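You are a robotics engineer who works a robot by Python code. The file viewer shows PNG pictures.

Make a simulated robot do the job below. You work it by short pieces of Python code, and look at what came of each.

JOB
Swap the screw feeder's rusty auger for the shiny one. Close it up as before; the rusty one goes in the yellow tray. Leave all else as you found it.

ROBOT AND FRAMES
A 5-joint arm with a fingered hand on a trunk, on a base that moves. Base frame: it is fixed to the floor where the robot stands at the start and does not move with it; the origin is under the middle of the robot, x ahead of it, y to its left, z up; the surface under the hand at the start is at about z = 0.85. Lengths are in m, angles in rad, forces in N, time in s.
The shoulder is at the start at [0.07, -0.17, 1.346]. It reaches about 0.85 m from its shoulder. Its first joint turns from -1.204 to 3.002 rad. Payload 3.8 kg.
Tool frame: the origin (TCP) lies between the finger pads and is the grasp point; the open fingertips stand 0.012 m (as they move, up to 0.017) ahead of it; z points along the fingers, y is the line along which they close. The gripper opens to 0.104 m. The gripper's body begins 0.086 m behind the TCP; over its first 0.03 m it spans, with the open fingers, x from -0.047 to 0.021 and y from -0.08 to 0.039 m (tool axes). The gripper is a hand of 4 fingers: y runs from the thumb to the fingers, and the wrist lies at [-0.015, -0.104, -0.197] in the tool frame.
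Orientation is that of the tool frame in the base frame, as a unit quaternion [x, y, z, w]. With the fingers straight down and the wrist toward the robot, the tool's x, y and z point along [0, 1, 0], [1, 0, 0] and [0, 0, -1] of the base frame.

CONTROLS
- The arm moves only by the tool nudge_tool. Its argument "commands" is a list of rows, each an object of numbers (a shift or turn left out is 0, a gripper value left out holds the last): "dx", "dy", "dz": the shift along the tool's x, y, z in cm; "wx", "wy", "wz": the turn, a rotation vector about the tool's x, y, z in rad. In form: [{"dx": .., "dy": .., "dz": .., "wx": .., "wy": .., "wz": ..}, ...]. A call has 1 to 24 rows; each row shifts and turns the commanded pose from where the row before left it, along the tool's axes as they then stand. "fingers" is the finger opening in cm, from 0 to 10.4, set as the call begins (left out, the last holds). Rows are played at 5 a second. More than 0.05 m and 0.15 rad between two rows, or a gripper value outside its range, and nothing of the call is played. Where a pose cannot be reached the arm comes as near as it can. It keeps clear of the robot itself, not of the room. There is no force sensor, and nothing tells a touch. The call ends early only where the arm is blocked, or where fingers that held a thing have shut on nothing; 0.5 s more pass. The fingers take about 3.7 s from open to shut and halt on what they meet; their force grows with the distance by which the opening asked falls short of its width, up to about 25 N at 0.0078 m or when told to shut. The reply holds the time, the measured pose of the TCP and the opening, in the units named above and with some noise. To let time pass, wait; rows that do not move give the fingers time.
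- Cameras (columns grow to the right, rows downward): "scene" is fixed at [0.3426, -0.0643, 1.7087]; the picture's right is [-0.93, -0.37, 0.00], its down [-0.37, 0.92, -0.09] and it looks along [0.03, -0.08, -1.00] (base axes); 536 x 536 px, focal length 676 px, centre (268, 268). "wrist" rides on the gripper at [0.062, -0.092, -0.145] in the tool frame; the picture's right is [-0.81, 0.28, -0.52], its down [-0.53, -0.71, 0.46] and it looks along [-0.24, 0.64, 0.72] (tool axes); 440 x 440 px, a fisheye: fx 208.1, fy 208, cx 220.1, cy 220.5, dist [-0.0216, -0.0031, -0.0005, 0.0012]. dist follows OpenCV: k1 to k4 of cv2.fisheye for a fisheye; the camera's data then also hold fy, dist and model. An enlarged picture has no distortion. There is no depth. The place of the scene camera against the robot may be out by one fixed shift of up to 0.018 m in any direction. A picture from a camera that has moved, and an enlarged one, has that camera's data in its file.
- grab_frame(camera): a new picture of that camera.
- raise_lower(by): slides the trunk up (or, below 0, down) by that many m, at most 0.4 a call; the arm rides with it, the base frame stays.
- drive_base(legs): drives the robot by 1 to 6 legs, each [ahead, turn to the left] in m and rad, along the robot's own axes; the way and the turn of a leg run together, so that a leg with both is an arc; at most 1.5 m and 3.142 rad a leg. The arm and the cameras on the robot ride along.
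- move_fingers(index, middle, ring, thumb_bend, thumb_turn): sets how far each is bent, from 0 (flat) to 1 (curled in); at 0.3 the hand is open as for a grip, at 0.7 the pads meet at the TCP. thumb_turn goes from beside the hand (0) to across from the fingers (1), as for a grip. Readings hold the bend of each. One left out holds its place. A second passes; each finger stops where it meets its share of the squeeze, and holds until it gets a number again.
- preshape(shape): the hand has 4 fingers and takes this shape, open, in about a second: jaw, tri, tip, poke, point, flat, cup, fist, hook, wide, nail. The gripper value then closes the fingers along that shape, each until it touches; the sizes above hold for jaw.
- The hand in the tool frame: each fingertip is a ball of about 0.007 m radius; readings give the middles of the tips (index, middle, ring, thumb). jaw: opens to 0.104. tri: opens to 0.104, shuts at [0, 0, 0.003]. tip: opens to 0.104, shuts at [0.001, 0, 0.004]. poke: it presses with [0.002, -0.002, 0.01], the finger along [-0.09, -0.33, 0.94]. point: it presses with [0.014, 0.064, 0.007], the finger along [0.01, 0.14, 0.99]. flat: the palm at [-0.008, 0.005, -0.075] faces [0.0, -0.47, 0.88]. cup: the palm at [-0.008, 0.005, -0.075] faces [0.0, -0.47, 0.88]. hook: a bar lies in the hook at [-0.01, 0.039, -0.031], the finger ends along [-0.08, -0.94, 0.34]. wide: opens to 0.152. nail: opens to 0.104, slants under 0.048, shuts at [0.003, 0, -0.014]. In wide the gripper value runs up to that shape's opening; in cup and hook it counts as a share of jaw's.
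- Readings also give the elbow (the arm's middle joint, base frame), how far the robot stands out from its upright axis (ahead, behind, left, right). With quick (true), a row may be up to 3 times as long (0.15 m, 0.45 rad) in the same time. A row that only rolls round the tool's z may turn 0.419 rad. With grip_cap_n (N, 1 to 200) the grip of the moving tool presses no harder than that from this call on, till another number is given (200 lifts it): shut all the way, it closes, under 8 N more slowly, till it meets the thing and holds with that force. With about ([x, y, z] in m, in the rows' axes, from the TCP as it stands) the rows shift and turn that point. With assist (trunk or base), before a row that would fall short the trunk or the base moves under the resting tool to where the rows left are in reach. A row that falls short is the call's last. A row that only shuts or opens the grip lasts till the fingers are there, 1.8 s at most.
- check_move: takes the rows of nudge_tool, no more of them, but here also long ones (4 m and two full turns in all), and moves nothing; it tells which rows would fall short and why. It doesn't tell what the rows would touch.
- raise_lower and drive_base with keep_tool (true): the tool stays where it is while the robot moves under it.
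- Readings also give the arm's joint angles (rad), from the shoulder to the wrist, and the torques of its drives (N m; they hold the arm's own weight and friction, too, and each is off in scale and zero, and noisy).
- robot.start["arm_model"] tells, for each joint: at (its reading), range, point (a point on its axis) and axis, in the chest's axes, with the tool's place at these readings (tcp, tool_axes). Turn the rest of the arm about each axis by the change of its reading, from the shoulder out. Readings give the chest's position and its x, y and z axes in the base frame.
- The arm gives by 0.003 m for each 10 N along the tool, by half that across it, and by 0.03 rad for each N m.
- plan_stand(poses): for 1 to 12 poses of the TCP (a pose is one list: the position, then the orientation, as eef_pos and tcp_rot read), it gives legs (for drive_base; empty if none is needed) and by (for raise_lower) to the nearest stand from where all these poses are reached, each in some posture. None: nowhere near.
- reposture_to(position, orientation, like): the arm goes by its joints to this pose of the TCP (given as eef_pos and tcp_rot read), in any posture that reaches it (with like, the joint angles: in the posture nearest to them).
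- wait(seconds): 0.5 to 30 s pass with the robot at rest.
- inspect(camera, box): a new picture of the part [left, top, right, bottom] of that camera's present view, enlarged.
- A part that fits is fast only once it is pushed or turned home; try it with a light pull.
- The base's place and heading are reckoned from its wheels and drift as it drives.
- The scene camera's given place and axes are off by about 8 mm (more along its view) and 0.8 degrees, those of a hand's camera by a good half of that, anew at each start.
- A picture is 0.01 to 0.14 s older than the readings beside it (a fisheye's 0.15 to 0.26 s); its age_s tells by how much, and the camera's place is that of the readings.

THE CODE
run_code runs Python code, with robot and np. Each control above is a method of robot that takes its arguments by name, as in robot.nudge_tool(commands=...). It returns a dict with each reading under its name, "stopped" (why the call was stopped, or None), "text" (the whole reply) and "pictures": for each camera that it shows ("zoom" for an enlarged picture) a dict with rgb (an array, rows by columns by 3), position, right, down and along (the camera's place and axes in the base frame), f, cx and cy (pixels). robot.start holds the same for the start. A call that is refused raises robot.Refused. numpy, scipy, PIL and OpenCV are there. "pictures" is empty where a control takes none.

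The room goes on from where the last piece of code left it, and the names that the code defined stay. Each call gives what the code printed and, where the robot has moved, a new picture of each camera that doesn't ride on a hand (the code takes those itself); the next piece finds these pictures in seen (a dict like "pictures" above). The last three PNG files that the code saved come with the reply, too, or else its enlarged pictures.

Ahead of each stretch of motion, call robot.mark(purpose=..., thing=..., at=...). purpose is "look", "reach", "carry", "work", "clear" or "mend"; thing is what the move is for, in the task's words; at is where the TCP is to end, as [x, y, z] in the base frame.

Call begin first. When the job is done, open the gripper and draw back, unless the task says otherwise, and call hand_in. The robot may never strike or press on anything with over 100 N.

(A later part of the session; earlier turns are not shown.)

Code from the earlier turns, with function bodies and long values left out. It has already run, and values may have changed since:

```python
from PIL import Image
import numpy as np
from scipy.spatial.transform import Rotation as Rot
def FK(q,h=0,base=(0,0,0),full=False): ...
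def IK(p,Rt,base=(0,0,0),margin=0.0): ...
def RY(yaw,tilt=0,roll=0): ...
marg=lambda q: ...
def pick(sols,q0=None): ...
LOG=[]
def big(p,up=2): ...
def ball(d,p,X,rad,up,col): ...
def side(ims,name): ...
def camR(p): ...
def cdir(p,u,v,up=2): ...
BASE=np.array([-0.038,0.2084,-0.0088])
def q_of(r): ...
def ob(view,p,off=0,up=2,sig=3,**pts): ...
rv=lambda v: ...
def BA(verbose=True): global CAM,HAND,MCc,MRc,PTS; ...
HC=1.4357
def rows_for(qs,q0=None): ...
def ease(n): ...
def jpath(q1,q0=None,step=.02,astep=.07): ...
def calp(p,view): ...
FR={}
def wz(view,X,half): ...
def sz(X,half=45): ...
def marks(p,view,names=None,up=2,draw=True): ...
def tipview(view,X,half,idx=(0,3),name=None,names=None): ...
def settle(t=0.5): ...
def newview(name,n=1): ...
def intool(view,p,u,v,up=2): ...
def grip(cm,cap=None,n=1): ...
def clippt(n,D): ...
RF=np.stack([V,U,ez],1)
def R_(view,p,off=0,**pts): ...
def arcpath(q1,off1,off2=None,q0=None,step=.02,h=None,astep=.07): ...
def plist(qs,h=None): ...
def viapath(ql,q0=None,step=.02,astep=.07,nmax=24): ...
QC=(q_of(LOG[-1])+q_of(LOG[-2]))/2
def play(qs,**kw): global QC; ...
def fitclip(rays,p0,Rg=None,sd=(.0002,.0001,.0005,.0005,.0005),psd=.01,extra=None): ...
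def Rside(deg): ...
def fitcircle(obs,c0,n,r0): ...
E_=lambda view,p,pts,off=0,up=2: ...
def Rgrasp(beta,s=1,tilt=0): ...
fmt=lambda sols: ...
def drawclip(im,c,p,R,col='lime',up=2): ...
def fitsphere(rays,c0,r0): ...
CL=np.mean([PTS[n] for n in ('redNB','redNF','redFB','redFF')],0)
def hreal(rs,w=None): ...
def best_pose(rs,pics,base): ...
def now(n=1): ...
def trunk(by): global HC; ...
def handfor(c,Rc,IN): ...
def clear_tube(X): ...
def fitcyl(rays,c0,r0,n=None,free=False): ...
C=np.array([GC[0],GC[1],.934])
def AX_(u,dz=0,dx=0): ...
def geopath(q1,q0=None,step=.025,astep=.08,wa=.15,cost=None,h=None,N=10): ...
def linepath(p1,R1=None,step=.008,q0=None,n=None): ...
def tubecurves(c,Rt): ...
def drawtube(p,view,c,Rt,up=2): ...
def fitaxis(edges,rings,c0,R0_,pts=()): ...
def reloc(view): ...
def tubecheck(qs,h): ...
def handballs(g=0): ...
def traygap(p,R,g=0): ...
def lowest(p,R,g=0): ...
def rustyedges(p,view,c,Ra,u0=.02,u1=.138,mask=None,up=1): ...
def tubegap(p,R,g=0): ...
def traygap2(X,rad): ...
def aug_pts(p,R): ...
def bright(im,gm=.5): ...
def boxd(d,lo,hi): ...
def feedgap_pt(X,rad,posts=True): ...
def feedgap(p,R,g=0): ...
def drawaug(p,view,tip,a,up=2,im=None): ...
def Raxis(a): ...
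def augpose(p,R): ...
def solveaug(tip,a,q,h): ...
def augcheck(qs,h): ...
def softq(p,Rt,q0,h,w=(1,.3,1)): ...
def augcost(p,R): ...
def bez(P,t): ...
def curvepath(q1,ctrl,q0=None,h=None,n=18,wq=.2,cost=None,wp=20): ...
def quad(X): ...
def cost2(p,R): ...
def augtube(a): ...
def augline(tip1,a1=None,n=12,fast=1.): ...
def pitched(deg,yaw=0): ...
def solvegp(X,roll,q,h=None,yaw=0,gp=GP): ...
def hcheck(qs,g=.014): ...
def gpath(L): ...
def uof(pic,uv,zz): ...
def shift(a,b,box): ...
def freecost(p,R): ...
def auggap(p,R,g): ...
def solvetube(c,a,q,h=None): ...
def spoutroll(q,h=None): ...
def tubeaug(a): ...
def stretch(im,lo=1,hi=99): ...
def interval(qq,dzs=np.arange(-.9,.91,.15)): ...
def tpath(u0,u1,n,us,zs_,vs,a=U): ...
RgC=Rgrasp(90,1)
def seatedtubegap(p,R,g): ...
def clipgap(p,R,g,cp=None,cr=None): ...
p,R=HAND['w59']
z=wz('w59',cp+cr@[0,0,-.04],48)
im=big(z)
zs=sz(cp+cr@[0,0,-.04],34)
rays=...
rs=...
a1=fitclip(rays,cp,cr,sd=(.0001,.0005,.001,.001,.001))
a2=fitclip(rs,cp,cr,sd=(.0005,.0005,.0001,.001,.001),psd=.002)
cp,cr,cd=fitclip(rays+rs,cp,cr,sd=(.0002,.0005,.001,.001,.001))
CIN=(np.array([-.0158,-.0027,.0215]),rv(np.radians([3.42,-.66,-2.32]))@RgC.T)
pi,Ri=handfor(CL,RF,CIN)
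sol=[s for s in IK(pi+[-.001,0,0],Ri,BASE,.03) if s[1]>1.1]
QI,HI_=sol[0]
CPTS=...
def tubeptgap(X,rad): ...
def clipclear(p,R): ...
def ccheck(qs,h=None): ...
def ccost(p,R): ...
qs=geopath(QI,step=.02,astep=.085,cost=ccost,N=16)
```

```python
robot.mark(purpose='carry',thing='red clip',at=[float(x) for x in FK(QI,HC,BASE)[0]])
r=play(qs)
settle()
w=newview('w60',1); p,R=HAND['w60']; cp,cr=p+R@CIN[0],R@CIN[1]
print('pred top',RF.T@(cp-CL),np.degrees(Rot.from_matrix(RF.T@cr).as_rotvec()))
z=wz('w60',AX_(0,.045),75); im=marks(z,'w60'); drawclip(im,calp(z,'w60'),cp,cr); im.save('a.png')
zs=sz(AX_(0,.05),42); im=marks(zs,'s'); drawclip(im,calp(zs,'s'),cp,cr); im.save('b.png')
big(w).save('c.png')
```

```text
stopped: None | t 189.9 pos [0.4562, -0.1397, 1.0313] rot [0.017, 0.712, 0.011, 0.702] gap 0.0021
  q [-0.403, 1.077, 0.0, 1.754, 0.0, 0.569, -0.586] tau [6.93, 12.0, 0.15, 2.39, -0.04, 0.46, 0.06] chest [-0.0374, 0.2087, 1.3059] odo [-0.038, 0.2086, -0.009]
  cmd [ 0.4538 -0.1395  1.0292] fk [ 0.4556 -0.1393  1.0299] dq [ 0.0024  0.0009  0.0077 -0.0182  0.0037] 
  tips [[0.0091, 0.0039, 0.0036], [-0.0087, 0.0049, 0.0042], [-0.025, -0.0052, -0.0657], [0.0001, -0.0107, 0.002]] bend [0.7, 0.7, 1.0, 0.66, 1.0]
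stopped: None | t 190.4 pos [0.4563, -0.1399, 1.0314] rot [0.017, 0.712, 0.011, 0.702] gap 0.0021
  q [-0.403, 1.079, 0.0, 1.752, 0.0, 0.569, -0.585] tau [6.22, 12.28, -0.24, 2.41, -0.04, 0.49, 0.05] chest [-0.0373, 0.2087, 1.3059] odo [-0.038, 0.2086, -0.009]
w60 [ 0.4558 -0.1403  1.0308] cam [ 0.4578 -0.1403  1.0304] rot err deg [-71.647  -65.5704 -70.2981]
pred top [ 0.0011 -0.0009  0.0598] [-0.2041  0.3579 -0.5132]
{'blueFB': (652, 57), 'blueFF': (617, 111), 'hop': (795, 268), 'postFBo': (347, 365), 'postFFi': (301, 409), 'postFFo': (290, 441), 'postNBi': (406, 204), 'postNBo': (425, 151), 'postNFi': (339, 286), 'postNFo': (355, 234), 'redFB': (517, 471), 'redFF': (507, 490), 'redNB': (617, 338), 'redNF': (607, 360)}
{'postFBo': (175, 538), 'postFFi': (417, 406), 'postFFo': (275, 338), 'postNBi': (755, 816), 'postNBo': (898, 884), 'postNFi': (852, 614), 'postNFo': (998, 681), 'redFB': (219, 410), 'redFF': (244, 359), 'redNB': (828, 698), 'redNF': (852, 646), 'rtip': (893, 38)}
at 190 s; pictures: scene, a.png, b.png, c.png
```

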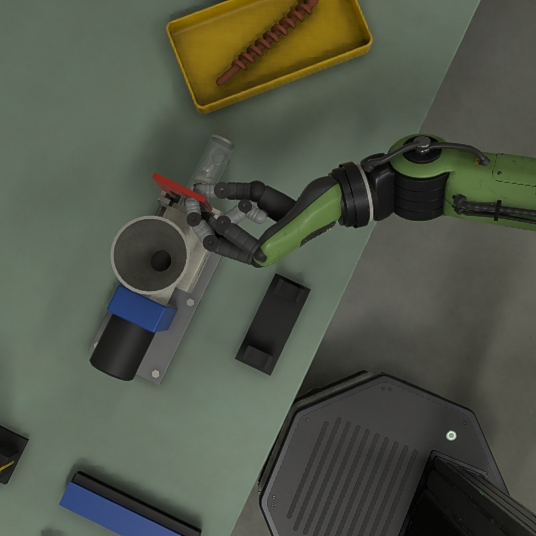

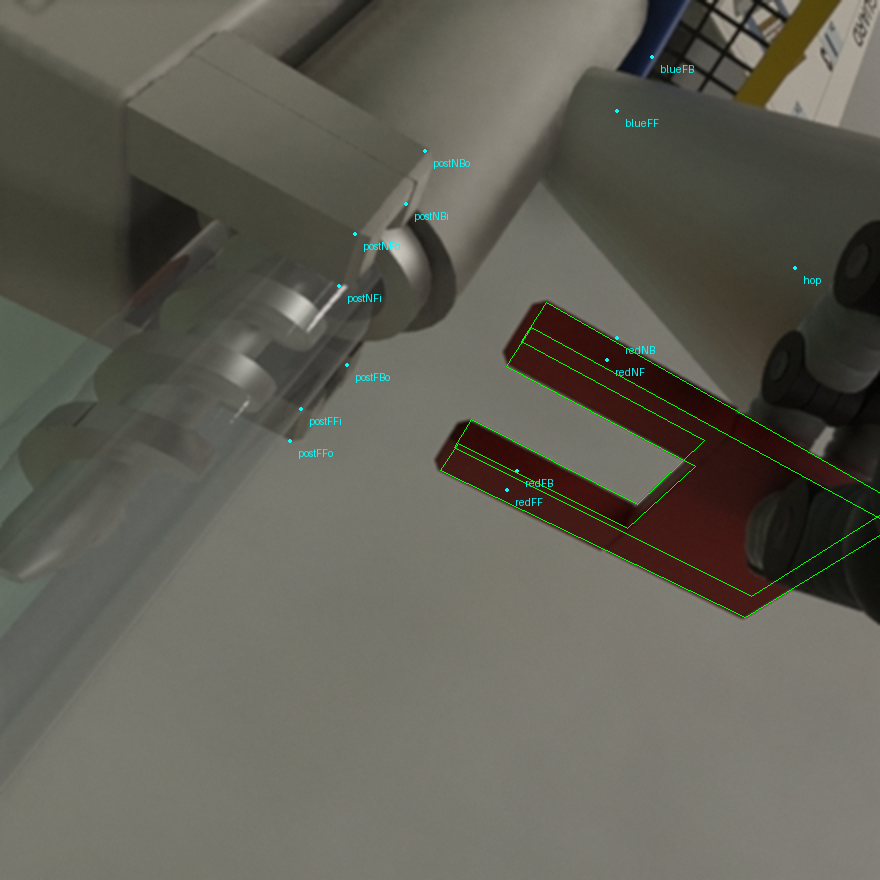

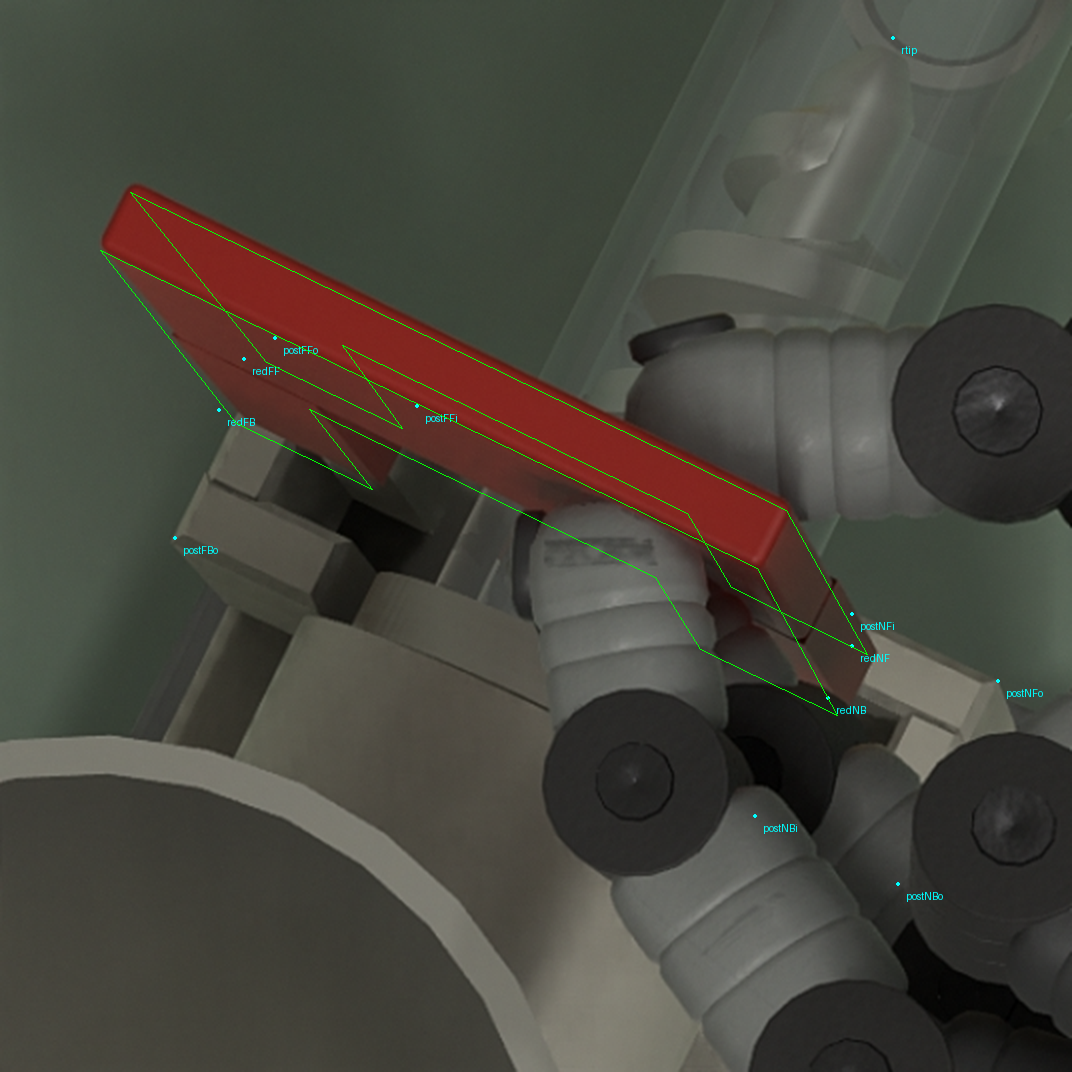

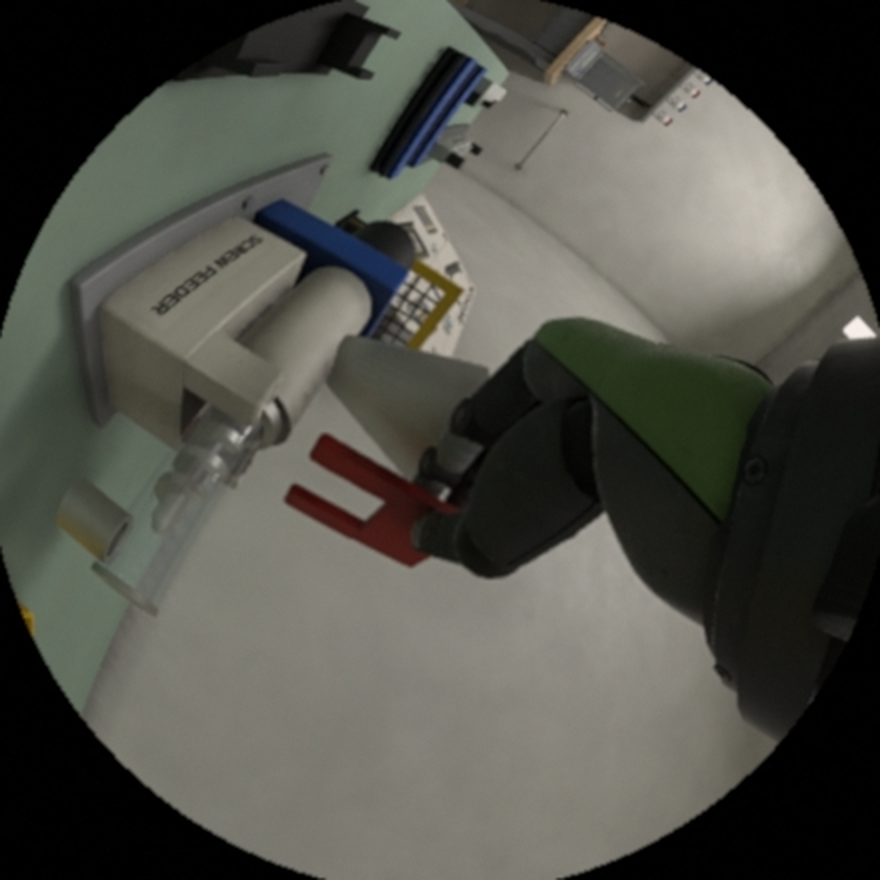

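```python
z2=wz('w60',AX_(0,.022,-.01),40); im=bright(marks(z2,'w60'),.7); drawclip(im,calp(z2,'w60'),cp,cr); im.save('a.png'); bright(big(z2),.6).save('b.png')
bright(big(zs),.7).save('c.png')
for n in PTS:
    if n.startswith('post') or n.startswith('red'): print(n,RF.T@(PTS[n]-C))
```

```text
{'blueFF': (871, 39), 'postFBo': (341, 537), 'postFFi': (251, 622), 'postFFo': (230, 684), 'postNBi': (457, 221), 'postNBo': (494, 117), 'postNFi': (326, 381), 'postNFo': (357, 279), 'redFB': (674, 744), 'redFF': (655, 782), 'redNB': (871, 484), 'redNF': (850, 526)}
postFBo [0.0359 0.01   0.011 ]
postFFi [ 0.0217 -0.01    0.0111]
postFFo [ 0.0358 -0.0101  0.011 ]
postNBi [-0.0217  0.0102  0.011 ]
postNBo [-0.0358  0.0102  0.011 ]
postNFi [-0.0215 -0.0099  0.011 ]
postNFo [-0.0359 -0.0101  0.011 ]
redFB [0.0287 0.0022 0.0518]
redFF [ 0.0287 -0.0027  0.0519]
redNB [-0.0284  0.0021  0.0518]
redNF [-0.0284 -0.0028  0.0518]
at 190 s; pictures: a.png, b.png, c.png
```

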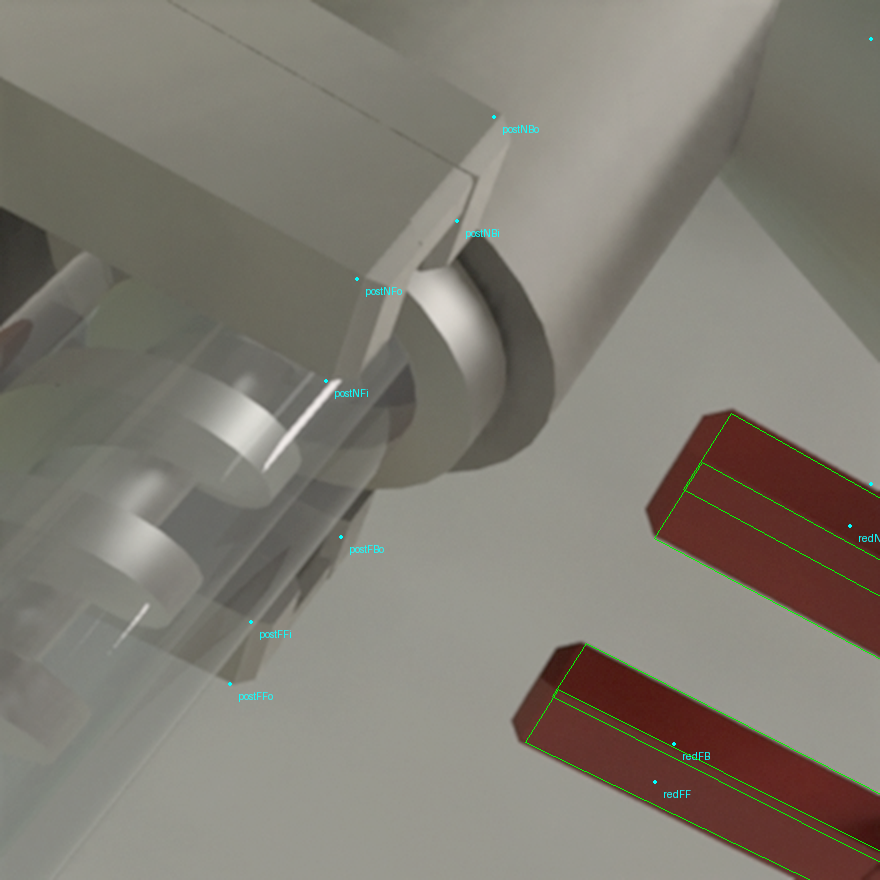

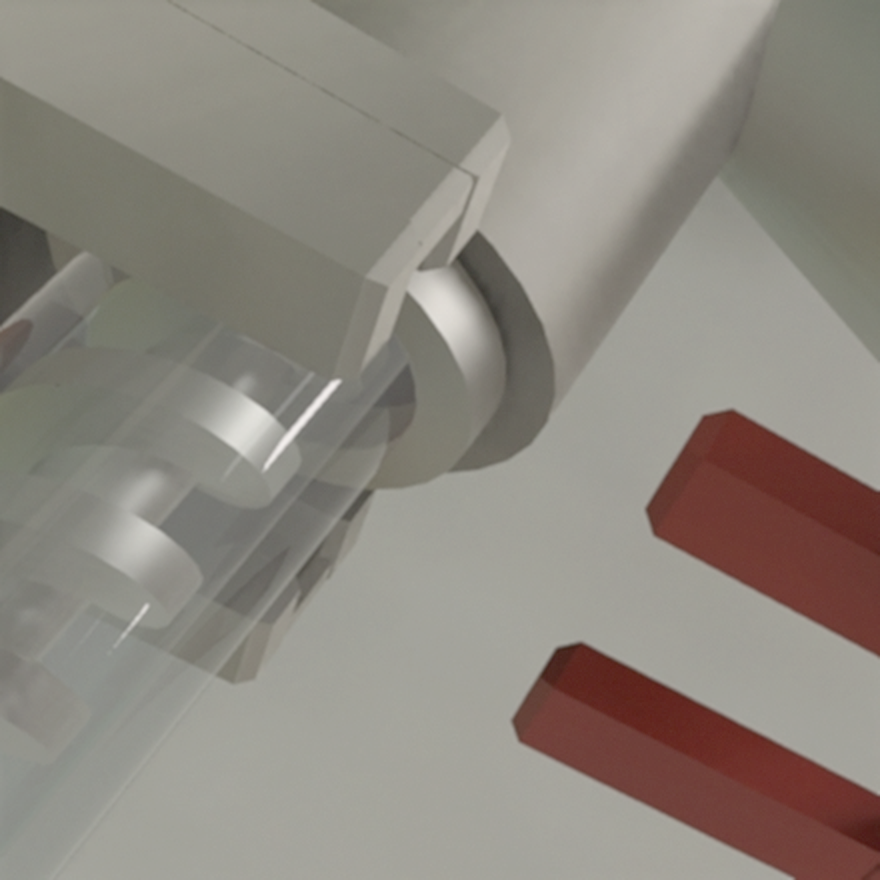

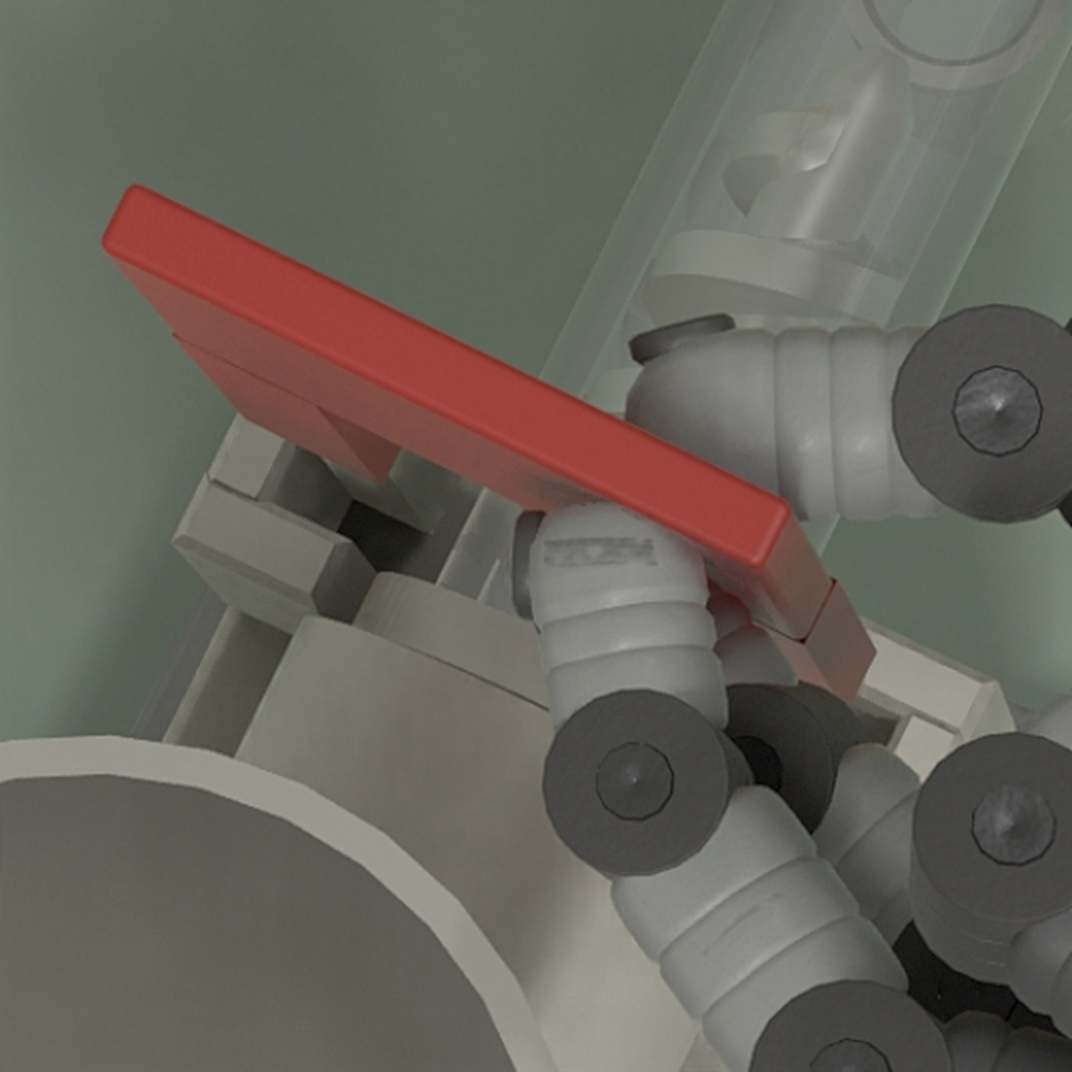

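```python
ob('w60',z2,postNBo=(501,114),postNFo=(364,277),postNFi=(333,378),postFFo=(235,684))
reloc('w60'); p,R=HAND['w60']
rays=R_('w60',z2,NBb=(733,409),NFb=(703,458),nFb=(656,535),fBb=(582,642),fFb=(553,695),FFb=(521,741))+R_('w60',z,FFt=(744,619),fBj=(636,503),NBj=(740,409))
rs=R_('s',zs,FFt=(133,184),FBt=(103,243),NFt=(789,504),NBt=(760,566),FBj=(173,334),fBj=(315,404),FBb=(241,415),fBb=(380,484),NFj=(834,579),NBj=(804,643),NFb=(876,653))
cp,cr,cd=fitclip(rays+rs,cp,RF,sd=(.0001,.0001,.0004,.0004,.0002))
print('top',RF.T@(cp-C))
for x in (-.0225,.0225): print('foot',RF.T@(cp+cr@[x,0,-.075]-C)-[x,0,0])
print('in hand',R.T@(cp-p),np.degrees(Rot.from_matrix(R.T@cr@RgC).as_rotvec()))
```

```text
reloc mm [ 0.3283 -0.2495 -0.3403 -0.0585 -0.0303  0.1254]
top [ 0.4776 -0.1444  1.0456] +- [0.0001 0.0001 0.0002] rot deg (own axes) [-0.2739  0.726  -0.902 ] +- [0.1481 0.1444 0.1679] 
dims [0.0579 0.0059 0.0357 0.0731 0.0131] res {'NBb': 0.1, 'NFb': 0.15, 'nFb': 0.15, 'fBb': 0.09, 'fFb': 0.56, 'FFb': 0.17, 'FFt': 0.11, 'fBj': 0.03, 'NBj': 0.12, 'FBt': 0.1, 'NFt': 0.19, 'NBt': 0.15, 'FBj': 0.02, 'FBb': 0.42, 'NFj': 0.15}
top [ 0.0014 -0.0018  0.1111]
foot [ 0.0004 -0.0017  0.0364]
foot [ 0.0004 -0.0025  0.0358]
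in hand [-0.0156 -0.003   0.0213] [ 3.8234 -0.2956 -2.3736]
at 190 s; pictures: none, as the robot has not moved
```

```python
CIN=(R.T@(cp-p),R.T@cr)
def clipcmd(view,top,Rc):
    p,R=HAND[view]; pc,Rcm=FK(QC,HC,BASE); pd,Rd=handfor(top,Rc,CIN)
    return pick([s for s in IK(pd+pc-p,Rd@R.T@Rcm,BASE,.03) if s[1]>1.1],QC)
q,h=clipcmd('w60',AX_(-.0002,.0915),RF); print(q-QC,h-HC)
ccheck([q]); ccheck([q],h)
robot.mark(purpose='work',thing='red clip into its grooves',at=[float(x) for x in handfor(CL,RF,CIN)[0]])
play(jpath(q,step=.003))
trunk(h-HC)
settle()
w=newview('w61',1); p,R=HAND['w61']; cp,cr=p+R@CIN[0],R@CIN[1]
print('pred top',RF.T@(cp-C),np.degrees(Rot.from_matrix(RF.T@cr).as_rotvec()))
z2=wz('w61',AX_(0,.022,-.01),40); im=bright(marks(z2,'w61'),.6); drawclip(im,calp(z2,'w61'),cp,cr); im.save('a.png')
zs=sz(AX_(0,.04),38); im=bright(marks(zs,'s'),.7); drawclip(im,calp(zs,'s'),cp,cr); im.save('b.png')
bright(big(zs),.7).save('c.png')
```

```text
[ 0.0022  0.0006 -0.0068  0.026  -0.0026] -0.022605180016224136
[ 0.4527 -0.1381  1.0319] [-74. -65. -71.] m 0.75 clip [0.02  0.975] hand 0.009 0.07 cam [ 0.303 -0.239  0.965] elb [-0.01 -0.26  1.15] wr [ 0.26 -0.25  1.04]
[ 0.4527 -0.1381  1.0093] [-74. -65. -71.] m 0.75 clip [0.003 0.953] hand 0.01 0.048 cam [ 0.303 -0.239  0.942] elb [-0.01 -0.26  1.12] wr [ 0.26 -0.25  1.02]
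stopped: None | t 191.2 pos [0.455, -0.1366, 1.0319] rot [0.014, 0.706, 0.019, 0.707] gap 0.0021
  q [-0.4, 1.073, 0.0, 1.744, 0.0, 0.604, -0.59] tau [7.12, 11.04, -0.02, 2.19, -0.01, 0.51, 0.04] chest [-0.0373, 0.2088, 1.3059] odo [-0.038, 0.2086, -0.009]
  cmd [ 0.4527 -0.1381  1.0319] fk [ 0.4538 -0.1374  1.0326] dq [ 0.0032 -0.0037  0.0044 -0.0092  0.0023] 
  tips [[0.0091, 0.0039, 0.0036], [-0.0087, 0.0049, 0.0042], [-0.025, -0.0052, -0.0657], [0.0001, -0.0107, 0.002]] bend [0.7, 0.7, 1.0, 0.66, 1.0]
stopped: None | t 192.2 pos [0.4564, -0.138, 1.0123] rot [0.012, 0.706, 0.02, 0.708] gap 0.0022
  q [-0.398, 1.079, 0.0, 1.744, 0.0, 0.602, -0.586] tau [5.57, 11.29, -0.06, 2.17, -0.09, 0.54, 0.02] chest [-0.0375, 0.208, 1.2814] odo [-0.038, 0.2086, -0.009]
  cmd [ 0.4527 -0.1381  1.0093] now [ 0.4549 -0.1382  1.0113] dq [ 0.0052  0.0023  0.0044 -0.0112  0.0063] h 1.2824 [-0.735, 0.205]
stopped: None | t 192.7 pos [0.4563, -0.1383, 1.0118] rot [0.012, 0.706, 0.02, 0.708] gap 0.0022
  q [-0.398, 1.077, 0.0, 1.744, 0.0, 0.602, -0.586] tau [5.96, 10.99, 0.03, 2.38, -0.01, 0.46, 0.06] chest [-0.0373, 0.2078, 1.2815] odo [-0.038, 0.2086, -0.009]
w61 [ 0.4548 -0.1381  1.0108] cam [ 0.4571 -0.1385  1.0104] rot err deg [-73.4556 -65.2917 -70.2462]
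pred top [-0.0003  0.0009  0.0918] [ 0.3327 -0.2391  0.2087]
{'postFBo': (276, 511), 'postFFi': (209, 614), 'postFFo': (174, 674), 'postNBi': (454, 205), 'postNBo': (510, 106), 'postNFi': (340, 385), 'postNFo': (395, 289), 'redFB': (630, 727), 'redFF': (613, 768), 'redNF': (870, 525)}
{'postFBo': (123, 510), 'postFFi': (390, 365), 'postFFo': (233, 289), 'postNBi': (764, 817), 'postNBo': (922, 892), 'postNFi': (871, 594), 'postNFo': (1033, 668), 'redFB': (172, 368), 'redFF': (200, 312), 'redNB': (845, 687), 'redNF': (871, 629)}
at 193 s; pictures: scene, a.png, b.png, c.png
```

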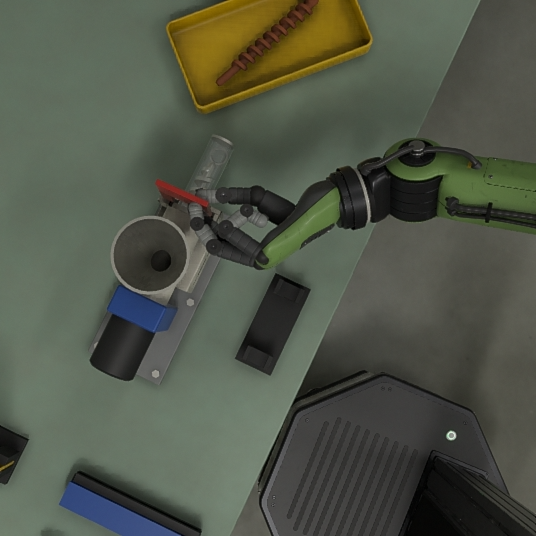

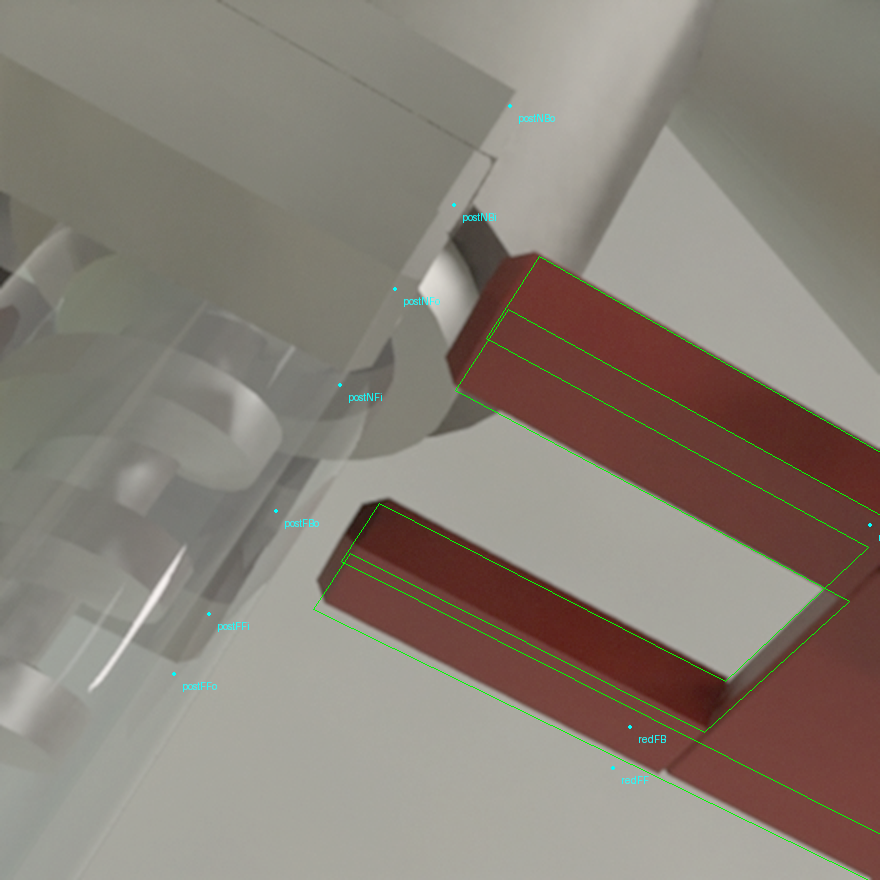

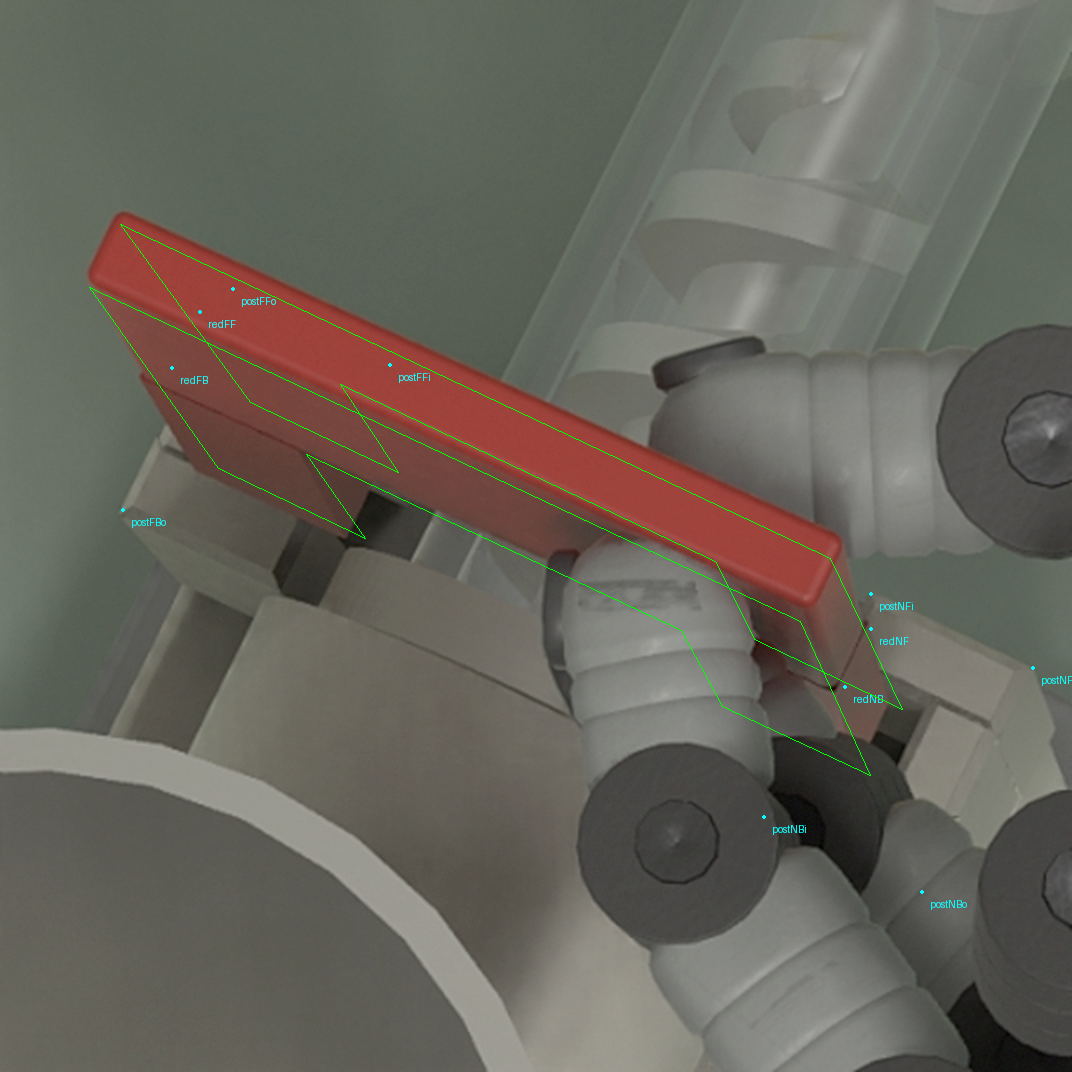

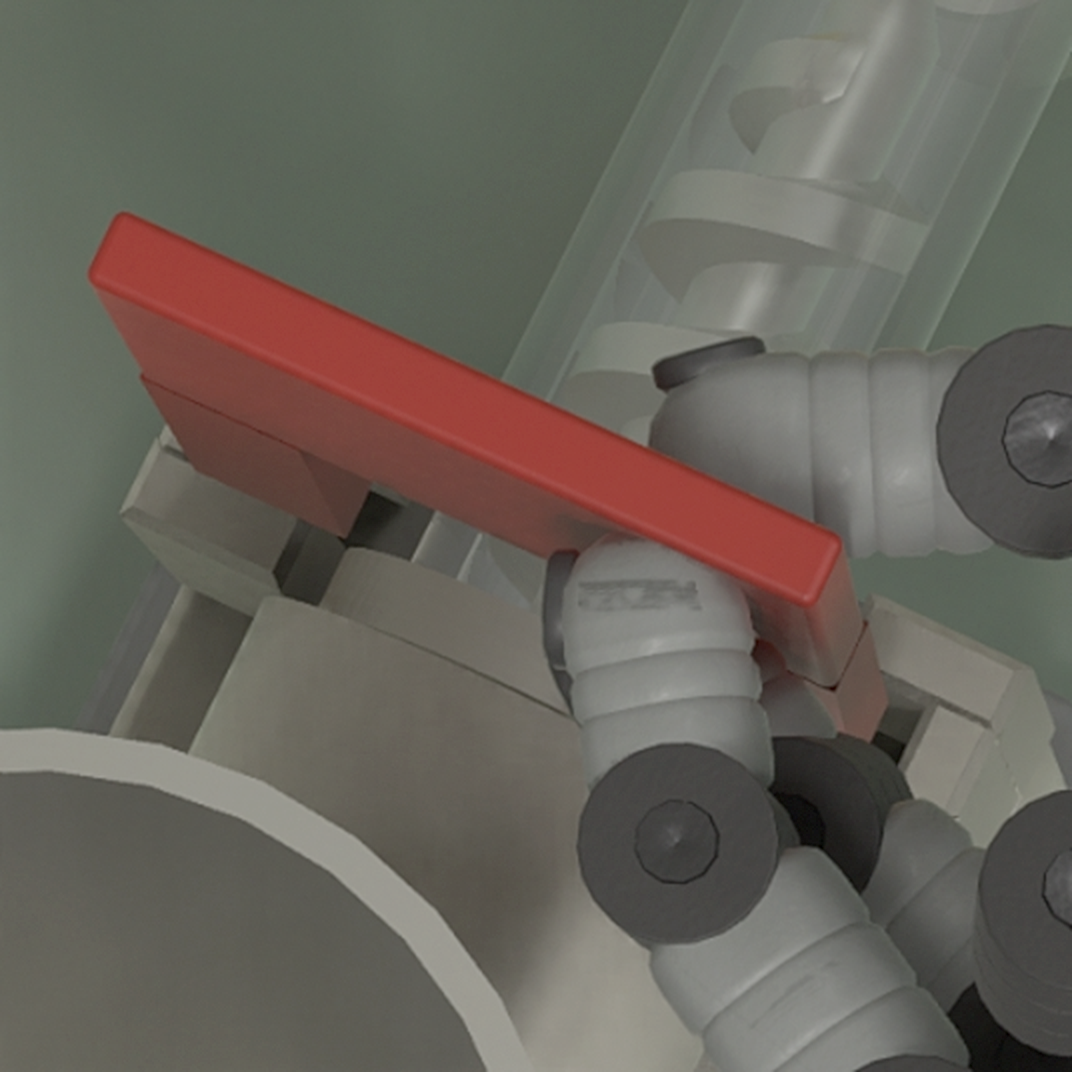

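```python
ob('w61',z2,postNBo=(515,91),postNFo=(402,274),postNFi=(346,371),postFFo=(180,661))
reloc('w61'); p,R=HAND['w61']
rays=R_('w61',z2,NBb=(536,252),nFb=(456,389),fBb=(389,497),FFb=(326,603),fBj=(731,678),FFj=(658,773))
rs=R_('s',zs,FFt=(120,212),FBt=(90,277),NFt=(841,537),NBt=(811,605),FBj=(139,375),fBj=(300,450),FBb=(197,469),fBb=(345,538),NFj=(865,621),NBj=(833,691),NFb=(889,700))
cp,cr,cd=fitclip(rays+rs,cp,RF,sd=(.0001,.0001,.0004,.0004,.0002))
print('top',RF.T@(cp-C))
for x in (-.0225,.0225): print('foot',RF.T@(cp+cr@[x,0,-.075]-C)-[x,0,0])
print('in hand',R.T@(cp-p),np.degrees(Rot.from_matrix(R.T@cr@RgC).as_rotvec()))
```

```text
reloc mm [ 0.5446 -0.9956  0.1696 -0.1665 -0.0846 -0.119 ]
top [ 0.4761 -0.1427  1.0265] +- [0.0001 0.0001 0.0003] rot deg (own axes) [ 1.4631 -1.3226  1.1642] +- [0.1629 0.1611 0.1774] 
dims [0.0578 0.006  0.0358 0.0729 0.0132] res {'NBb': 0.04, 'nFb': 0.26, 'fBb': 0.19, 'FFb': 0.07, 'fBj': 0.19, 'FFj': 0.23, 'FFt': 0.09, 'FBt': 0.04, 'NFt': 0.2, 'NBt': 0.23, 'FBj': 0.17, 'FBb': 0.12, 'NFj': 0.17, 'NBj': 0.1, 'NFb': 0.18}
top [-0.0002 -0.0002  0.092 ]
foot [0.0015 0.0013 0.0165]
foot [0.0015 0.0022 0.0176]
in hand [-0.0157 -0.0031  0.0208] [ 2.8349 -1.3902 -1.2724]
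at 193 s; pictures: none, as the robot has not moved
```

```python
A,B=[Image.fromarray(FR[v]['rgb']).crop((130,200,240,300)).resize((990,900),Image.BICUBIC) for v in ('w60','w61')]
A2=Image.fromarray(FR['w59']['rgb']).crop((130,200,240,300)).resize((990,900),Image.BICUBIC)
red=lambda im:(lambda a:np.clip((a[...,0]-a[...,1])/(a[...,0]+a[...,1]+5)*600,0,255))(np.array(im).astype(float))
Image.fromarray(np.stack([red(A),red(B),red(A2)],-1).astype('uint8')).save('a.png')
Image.blend(big(FR['w60']),big(FR['w61']),.5).save('b.png')
a1=fitclip(rays,cp,RF,sd=(.0001,.0001,.0002,.0002,.0001),psd=.0007); print('wrist only, in hand',R.T@(a1[0]-p),np.degrees(Rot.from_matrix(R.T@a1[1]@RgC).as_rotvec()))
a2=fitclip(rs,cp,RF,sd=(.0001,.0001,.0002,.0002,.0001),psd=.001)
for r in LOG[-6:]: print(r['time_s'],r['eef_pos'],np.degrees(RF.T@Rot.from_matrix(Rot.from_quat(r['tcp_rot']).as_matrix()@Ri.T).as_rotvec()))
```

```text
top [ 0.4762 -0.1428  1.0265] +- [0.0006 0.0005 0.0002] rot deg (own axes) [ 1.3982 -1.167   1.2053] +- [0.4675 0.3768 0.4472] 
dims [0.0578 0.0059 0.0358 0.0729 0.0131] res {'NBb': 0.15, 'nFb': 0.2, 'fBb': 0.06, 'FFb': 0.13, 'fBj': 0.09, 'FFj': 0.23}
wrist only, in hand [-0.0157 -0.0032  0.0209] [ 2.7976 -1.2315 -1.3318]
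top [ 0.4761 -0.1427  1.0267] +- [0.0002 0.0002 0.0009] rot deg (own axes) [ 1.5151 -1.3133  1.1906] +- [0.1879 0.1872 0.2034] 
dims [0.0578 0.0059 0.0357 0.073  0.0131] res {'FFt': 0.13, 'FBt': 0.05, 'NFt': 0.19, 'NBt': 0.21, 'FBj': 0.19, 'fBj': 0.2, 'FBb': 0.07, 'fBb': 0.1, 'NFj': 0.17, 'NBj': 0.12, 'NFb': 0.19}
185.4 [0.347, -0.3156, 0.9699] [  8.9034  89.3101 -13.6575]
189.9 [0.4562, -0.1397, 1.0313] [-0.0856  0.225  -0.4517]
190.4 [0.4563, -0.1399, 1.0314] [-0.0856  0.225  -0.4517]
191.2 [0.455, -0.1366, 1.0319] [ 0.3796 -0.6579  0.4193]
192.2 [0.4564, -0.138, 1.0123] [ 0.3033 -0.7486  0.6608]
192.7 [0.4563, -0.1383, 1.0118] [ 0.3033 -0.7486  0.6608]
at 193 s; pictures: a.png, b.png
```

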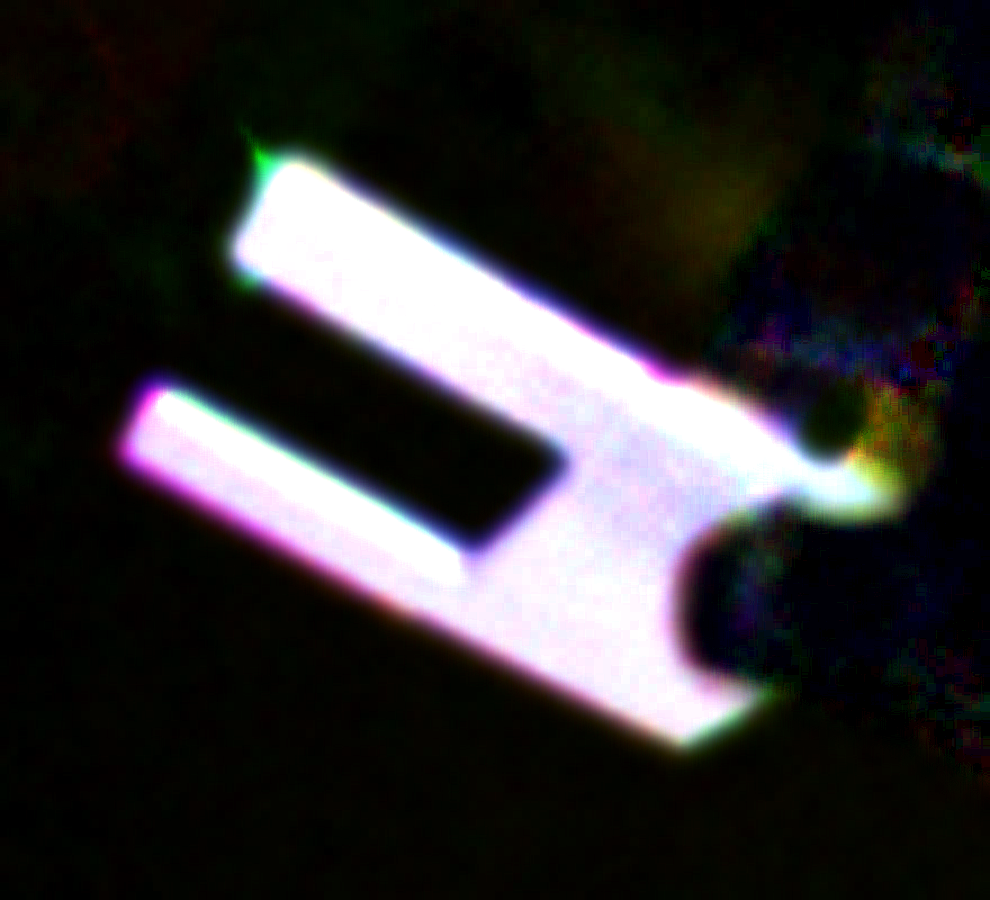

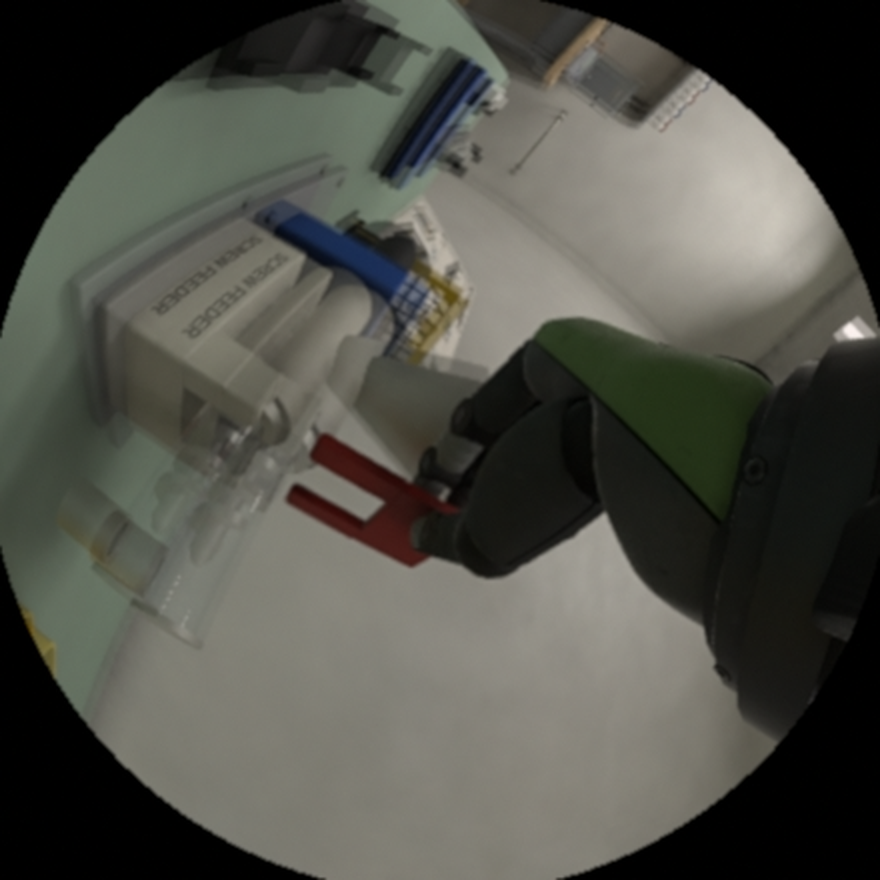

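```python
CIN=(R.T@(cp-p),R.T@cr)
Rwant=rv(.15*Rot.from_matrix(cr@RF.T).as_rotvec())@RF
q,h=clipcmd('w61',AX_(-.0003,.074),Rwant); print(q-QC,h-HC,FK(q,HC,BASE)[0]-FK(QC,HC,BASE)[0])
assert (FK(q,HC,BASE)[0]-FK(QC,HC,BASE)[0])[2]>-.005
play(jpath(q,step=.003))
trunk(h-HC)
settle()
w=newview('w62',1); p,R=HAND['w62']; cp,cr=p+R@CIN[0],R@CIN[1]
print('pred top',RF.T@(cp-C),np.degrees(Rot.from_matrix(RF.T@cr).as_rotvec()))
z2=wz('w62',AX_(0,.03,-.01),55); im=bright(marks(z2,'w62'),.6); drawclip(im,calp(z2,'w62'),cp,cr); im.save('a.png')
zs=sz(AX_(0,.04),38); im=bright(marks(zs,'s'),.7); drawclip(im,calp(zs,'s'),cp,cr); im.save('b.png')
print(LOG[-1]['fingertips'])
```

```text
[-0.0122  0.0082  0.0193 -0.0445 -0.0055] -0.01320549777118396 [-0.     -0.     -0.0044]
stopped: None | t 193.4 pos [0.4552, -0.1389, 1.0071] rot [0.008, 0.716, 0.004, 0.698] gap 0.0016
  q [-0.414, 1.093, 0.0, 1.765, 0.0, 0.557, -0.595] tau [6.46, 11.77, 0.05, 2.46, -0.02, 0.54, 0.11] chest [-0.0373, 0.2077, 1.2815] odo [-0.038, 0.2086, -0.009]
  cmd [ 0.4526 -0.1382  1.0049] fk [ 0.4542 -0.1382  1.0068] dq [ 0.0014  0.0082  0.0062 -0.0117  0.0028] 
  tips [[0.0091, 0.0039, 0.0036], [-0.0092, 0.0054, 0.0032], [-0.025, -0.0052, -0.0657], [0.0001, -0.0107, 0.002]] bend [0.7, 0.71, 1.0, 0.66, 1.0]
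stopped: None | t 194.3 pos [0.457, -0.1385, 0.9944] rot [0.008, 0.715, 0.005, 0.699] gap 0.0016
  q [-0.412, 1.093, 0.0, 1.765, 0.0, 0.555, -0.593] tau [5.54, 11.13, -0.15, 2.59, -0.06, 0.47, 0.01] chest [-0.0383, 0.2073, 1.269] odo [-0.038, 0.2086, -0.009]
  cmd [ 0.4526 -0.1382  0.9917] now [ 0.4549 -0.1385  0.9942] dq [ 0.0034  0.0082  0.0062 -0.0137  0.0048] h 1.2692 [-0.721, 0.219]
stopped: None | t 194.8 pos [0.457, -0.1387, 0.9941] rot [0.008, 0.715, 0.005, 0.699] gap 0.0016
  q [-0.412, 1.093, 0.0, 1.765, 0.0, 0.555, -0.593] tau [6.02, 11.3, 0.13, 2.44, 0.0, 0.49, 0.05] chest [-0.0382, 0.2072, 1.269] odo [-0.038, 0.2086, -0.009]
w62 [ 0.4549 -0.1385  0.9938] cam [ 0.4559 -0.1377  0.9933] rot err deg [-71.1304 -66.1002 -71.4413]
pred top [-0.0004  0.0005  0.0745] [-0.2668 -0.1456  0.3217]
{'blueFF': (613, 13), 'postFBo': (261, 421), 'postFFi': (221, 501), 'postFFo': (192, 541), 'postNBi': (405, 215), 'postNBo': (451, 148), 'postNFi': (330, 348), 'postNFo': (376, 284), 'redFB': (511, 582), 'redFF': (500, 613), 'redNB': (713, 416), 'redNF': (702, 450)}
{'postFBo': (123, 510), 'postFFi': (390, 365), 'postFFo': (233, 289), 'postNBi': (764, 817), 'postNBo': (922, 892), 'postNFi': (871, 594), 'postNFo': (1033, 668), 'redFB': (172, 368), 'redFF': (200, 312), 'redNB': (845, 687), 'redNF': (871, 629)}
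[[0.0091, 0.0039, 0.0036], [-0.0092, 0.0054, 0.0032], [-0.025, -0.0052, -0.0657], [0.0001, -0.0107, 0.002]]
at 195 s; pictures: scene, a.png, b.png
```

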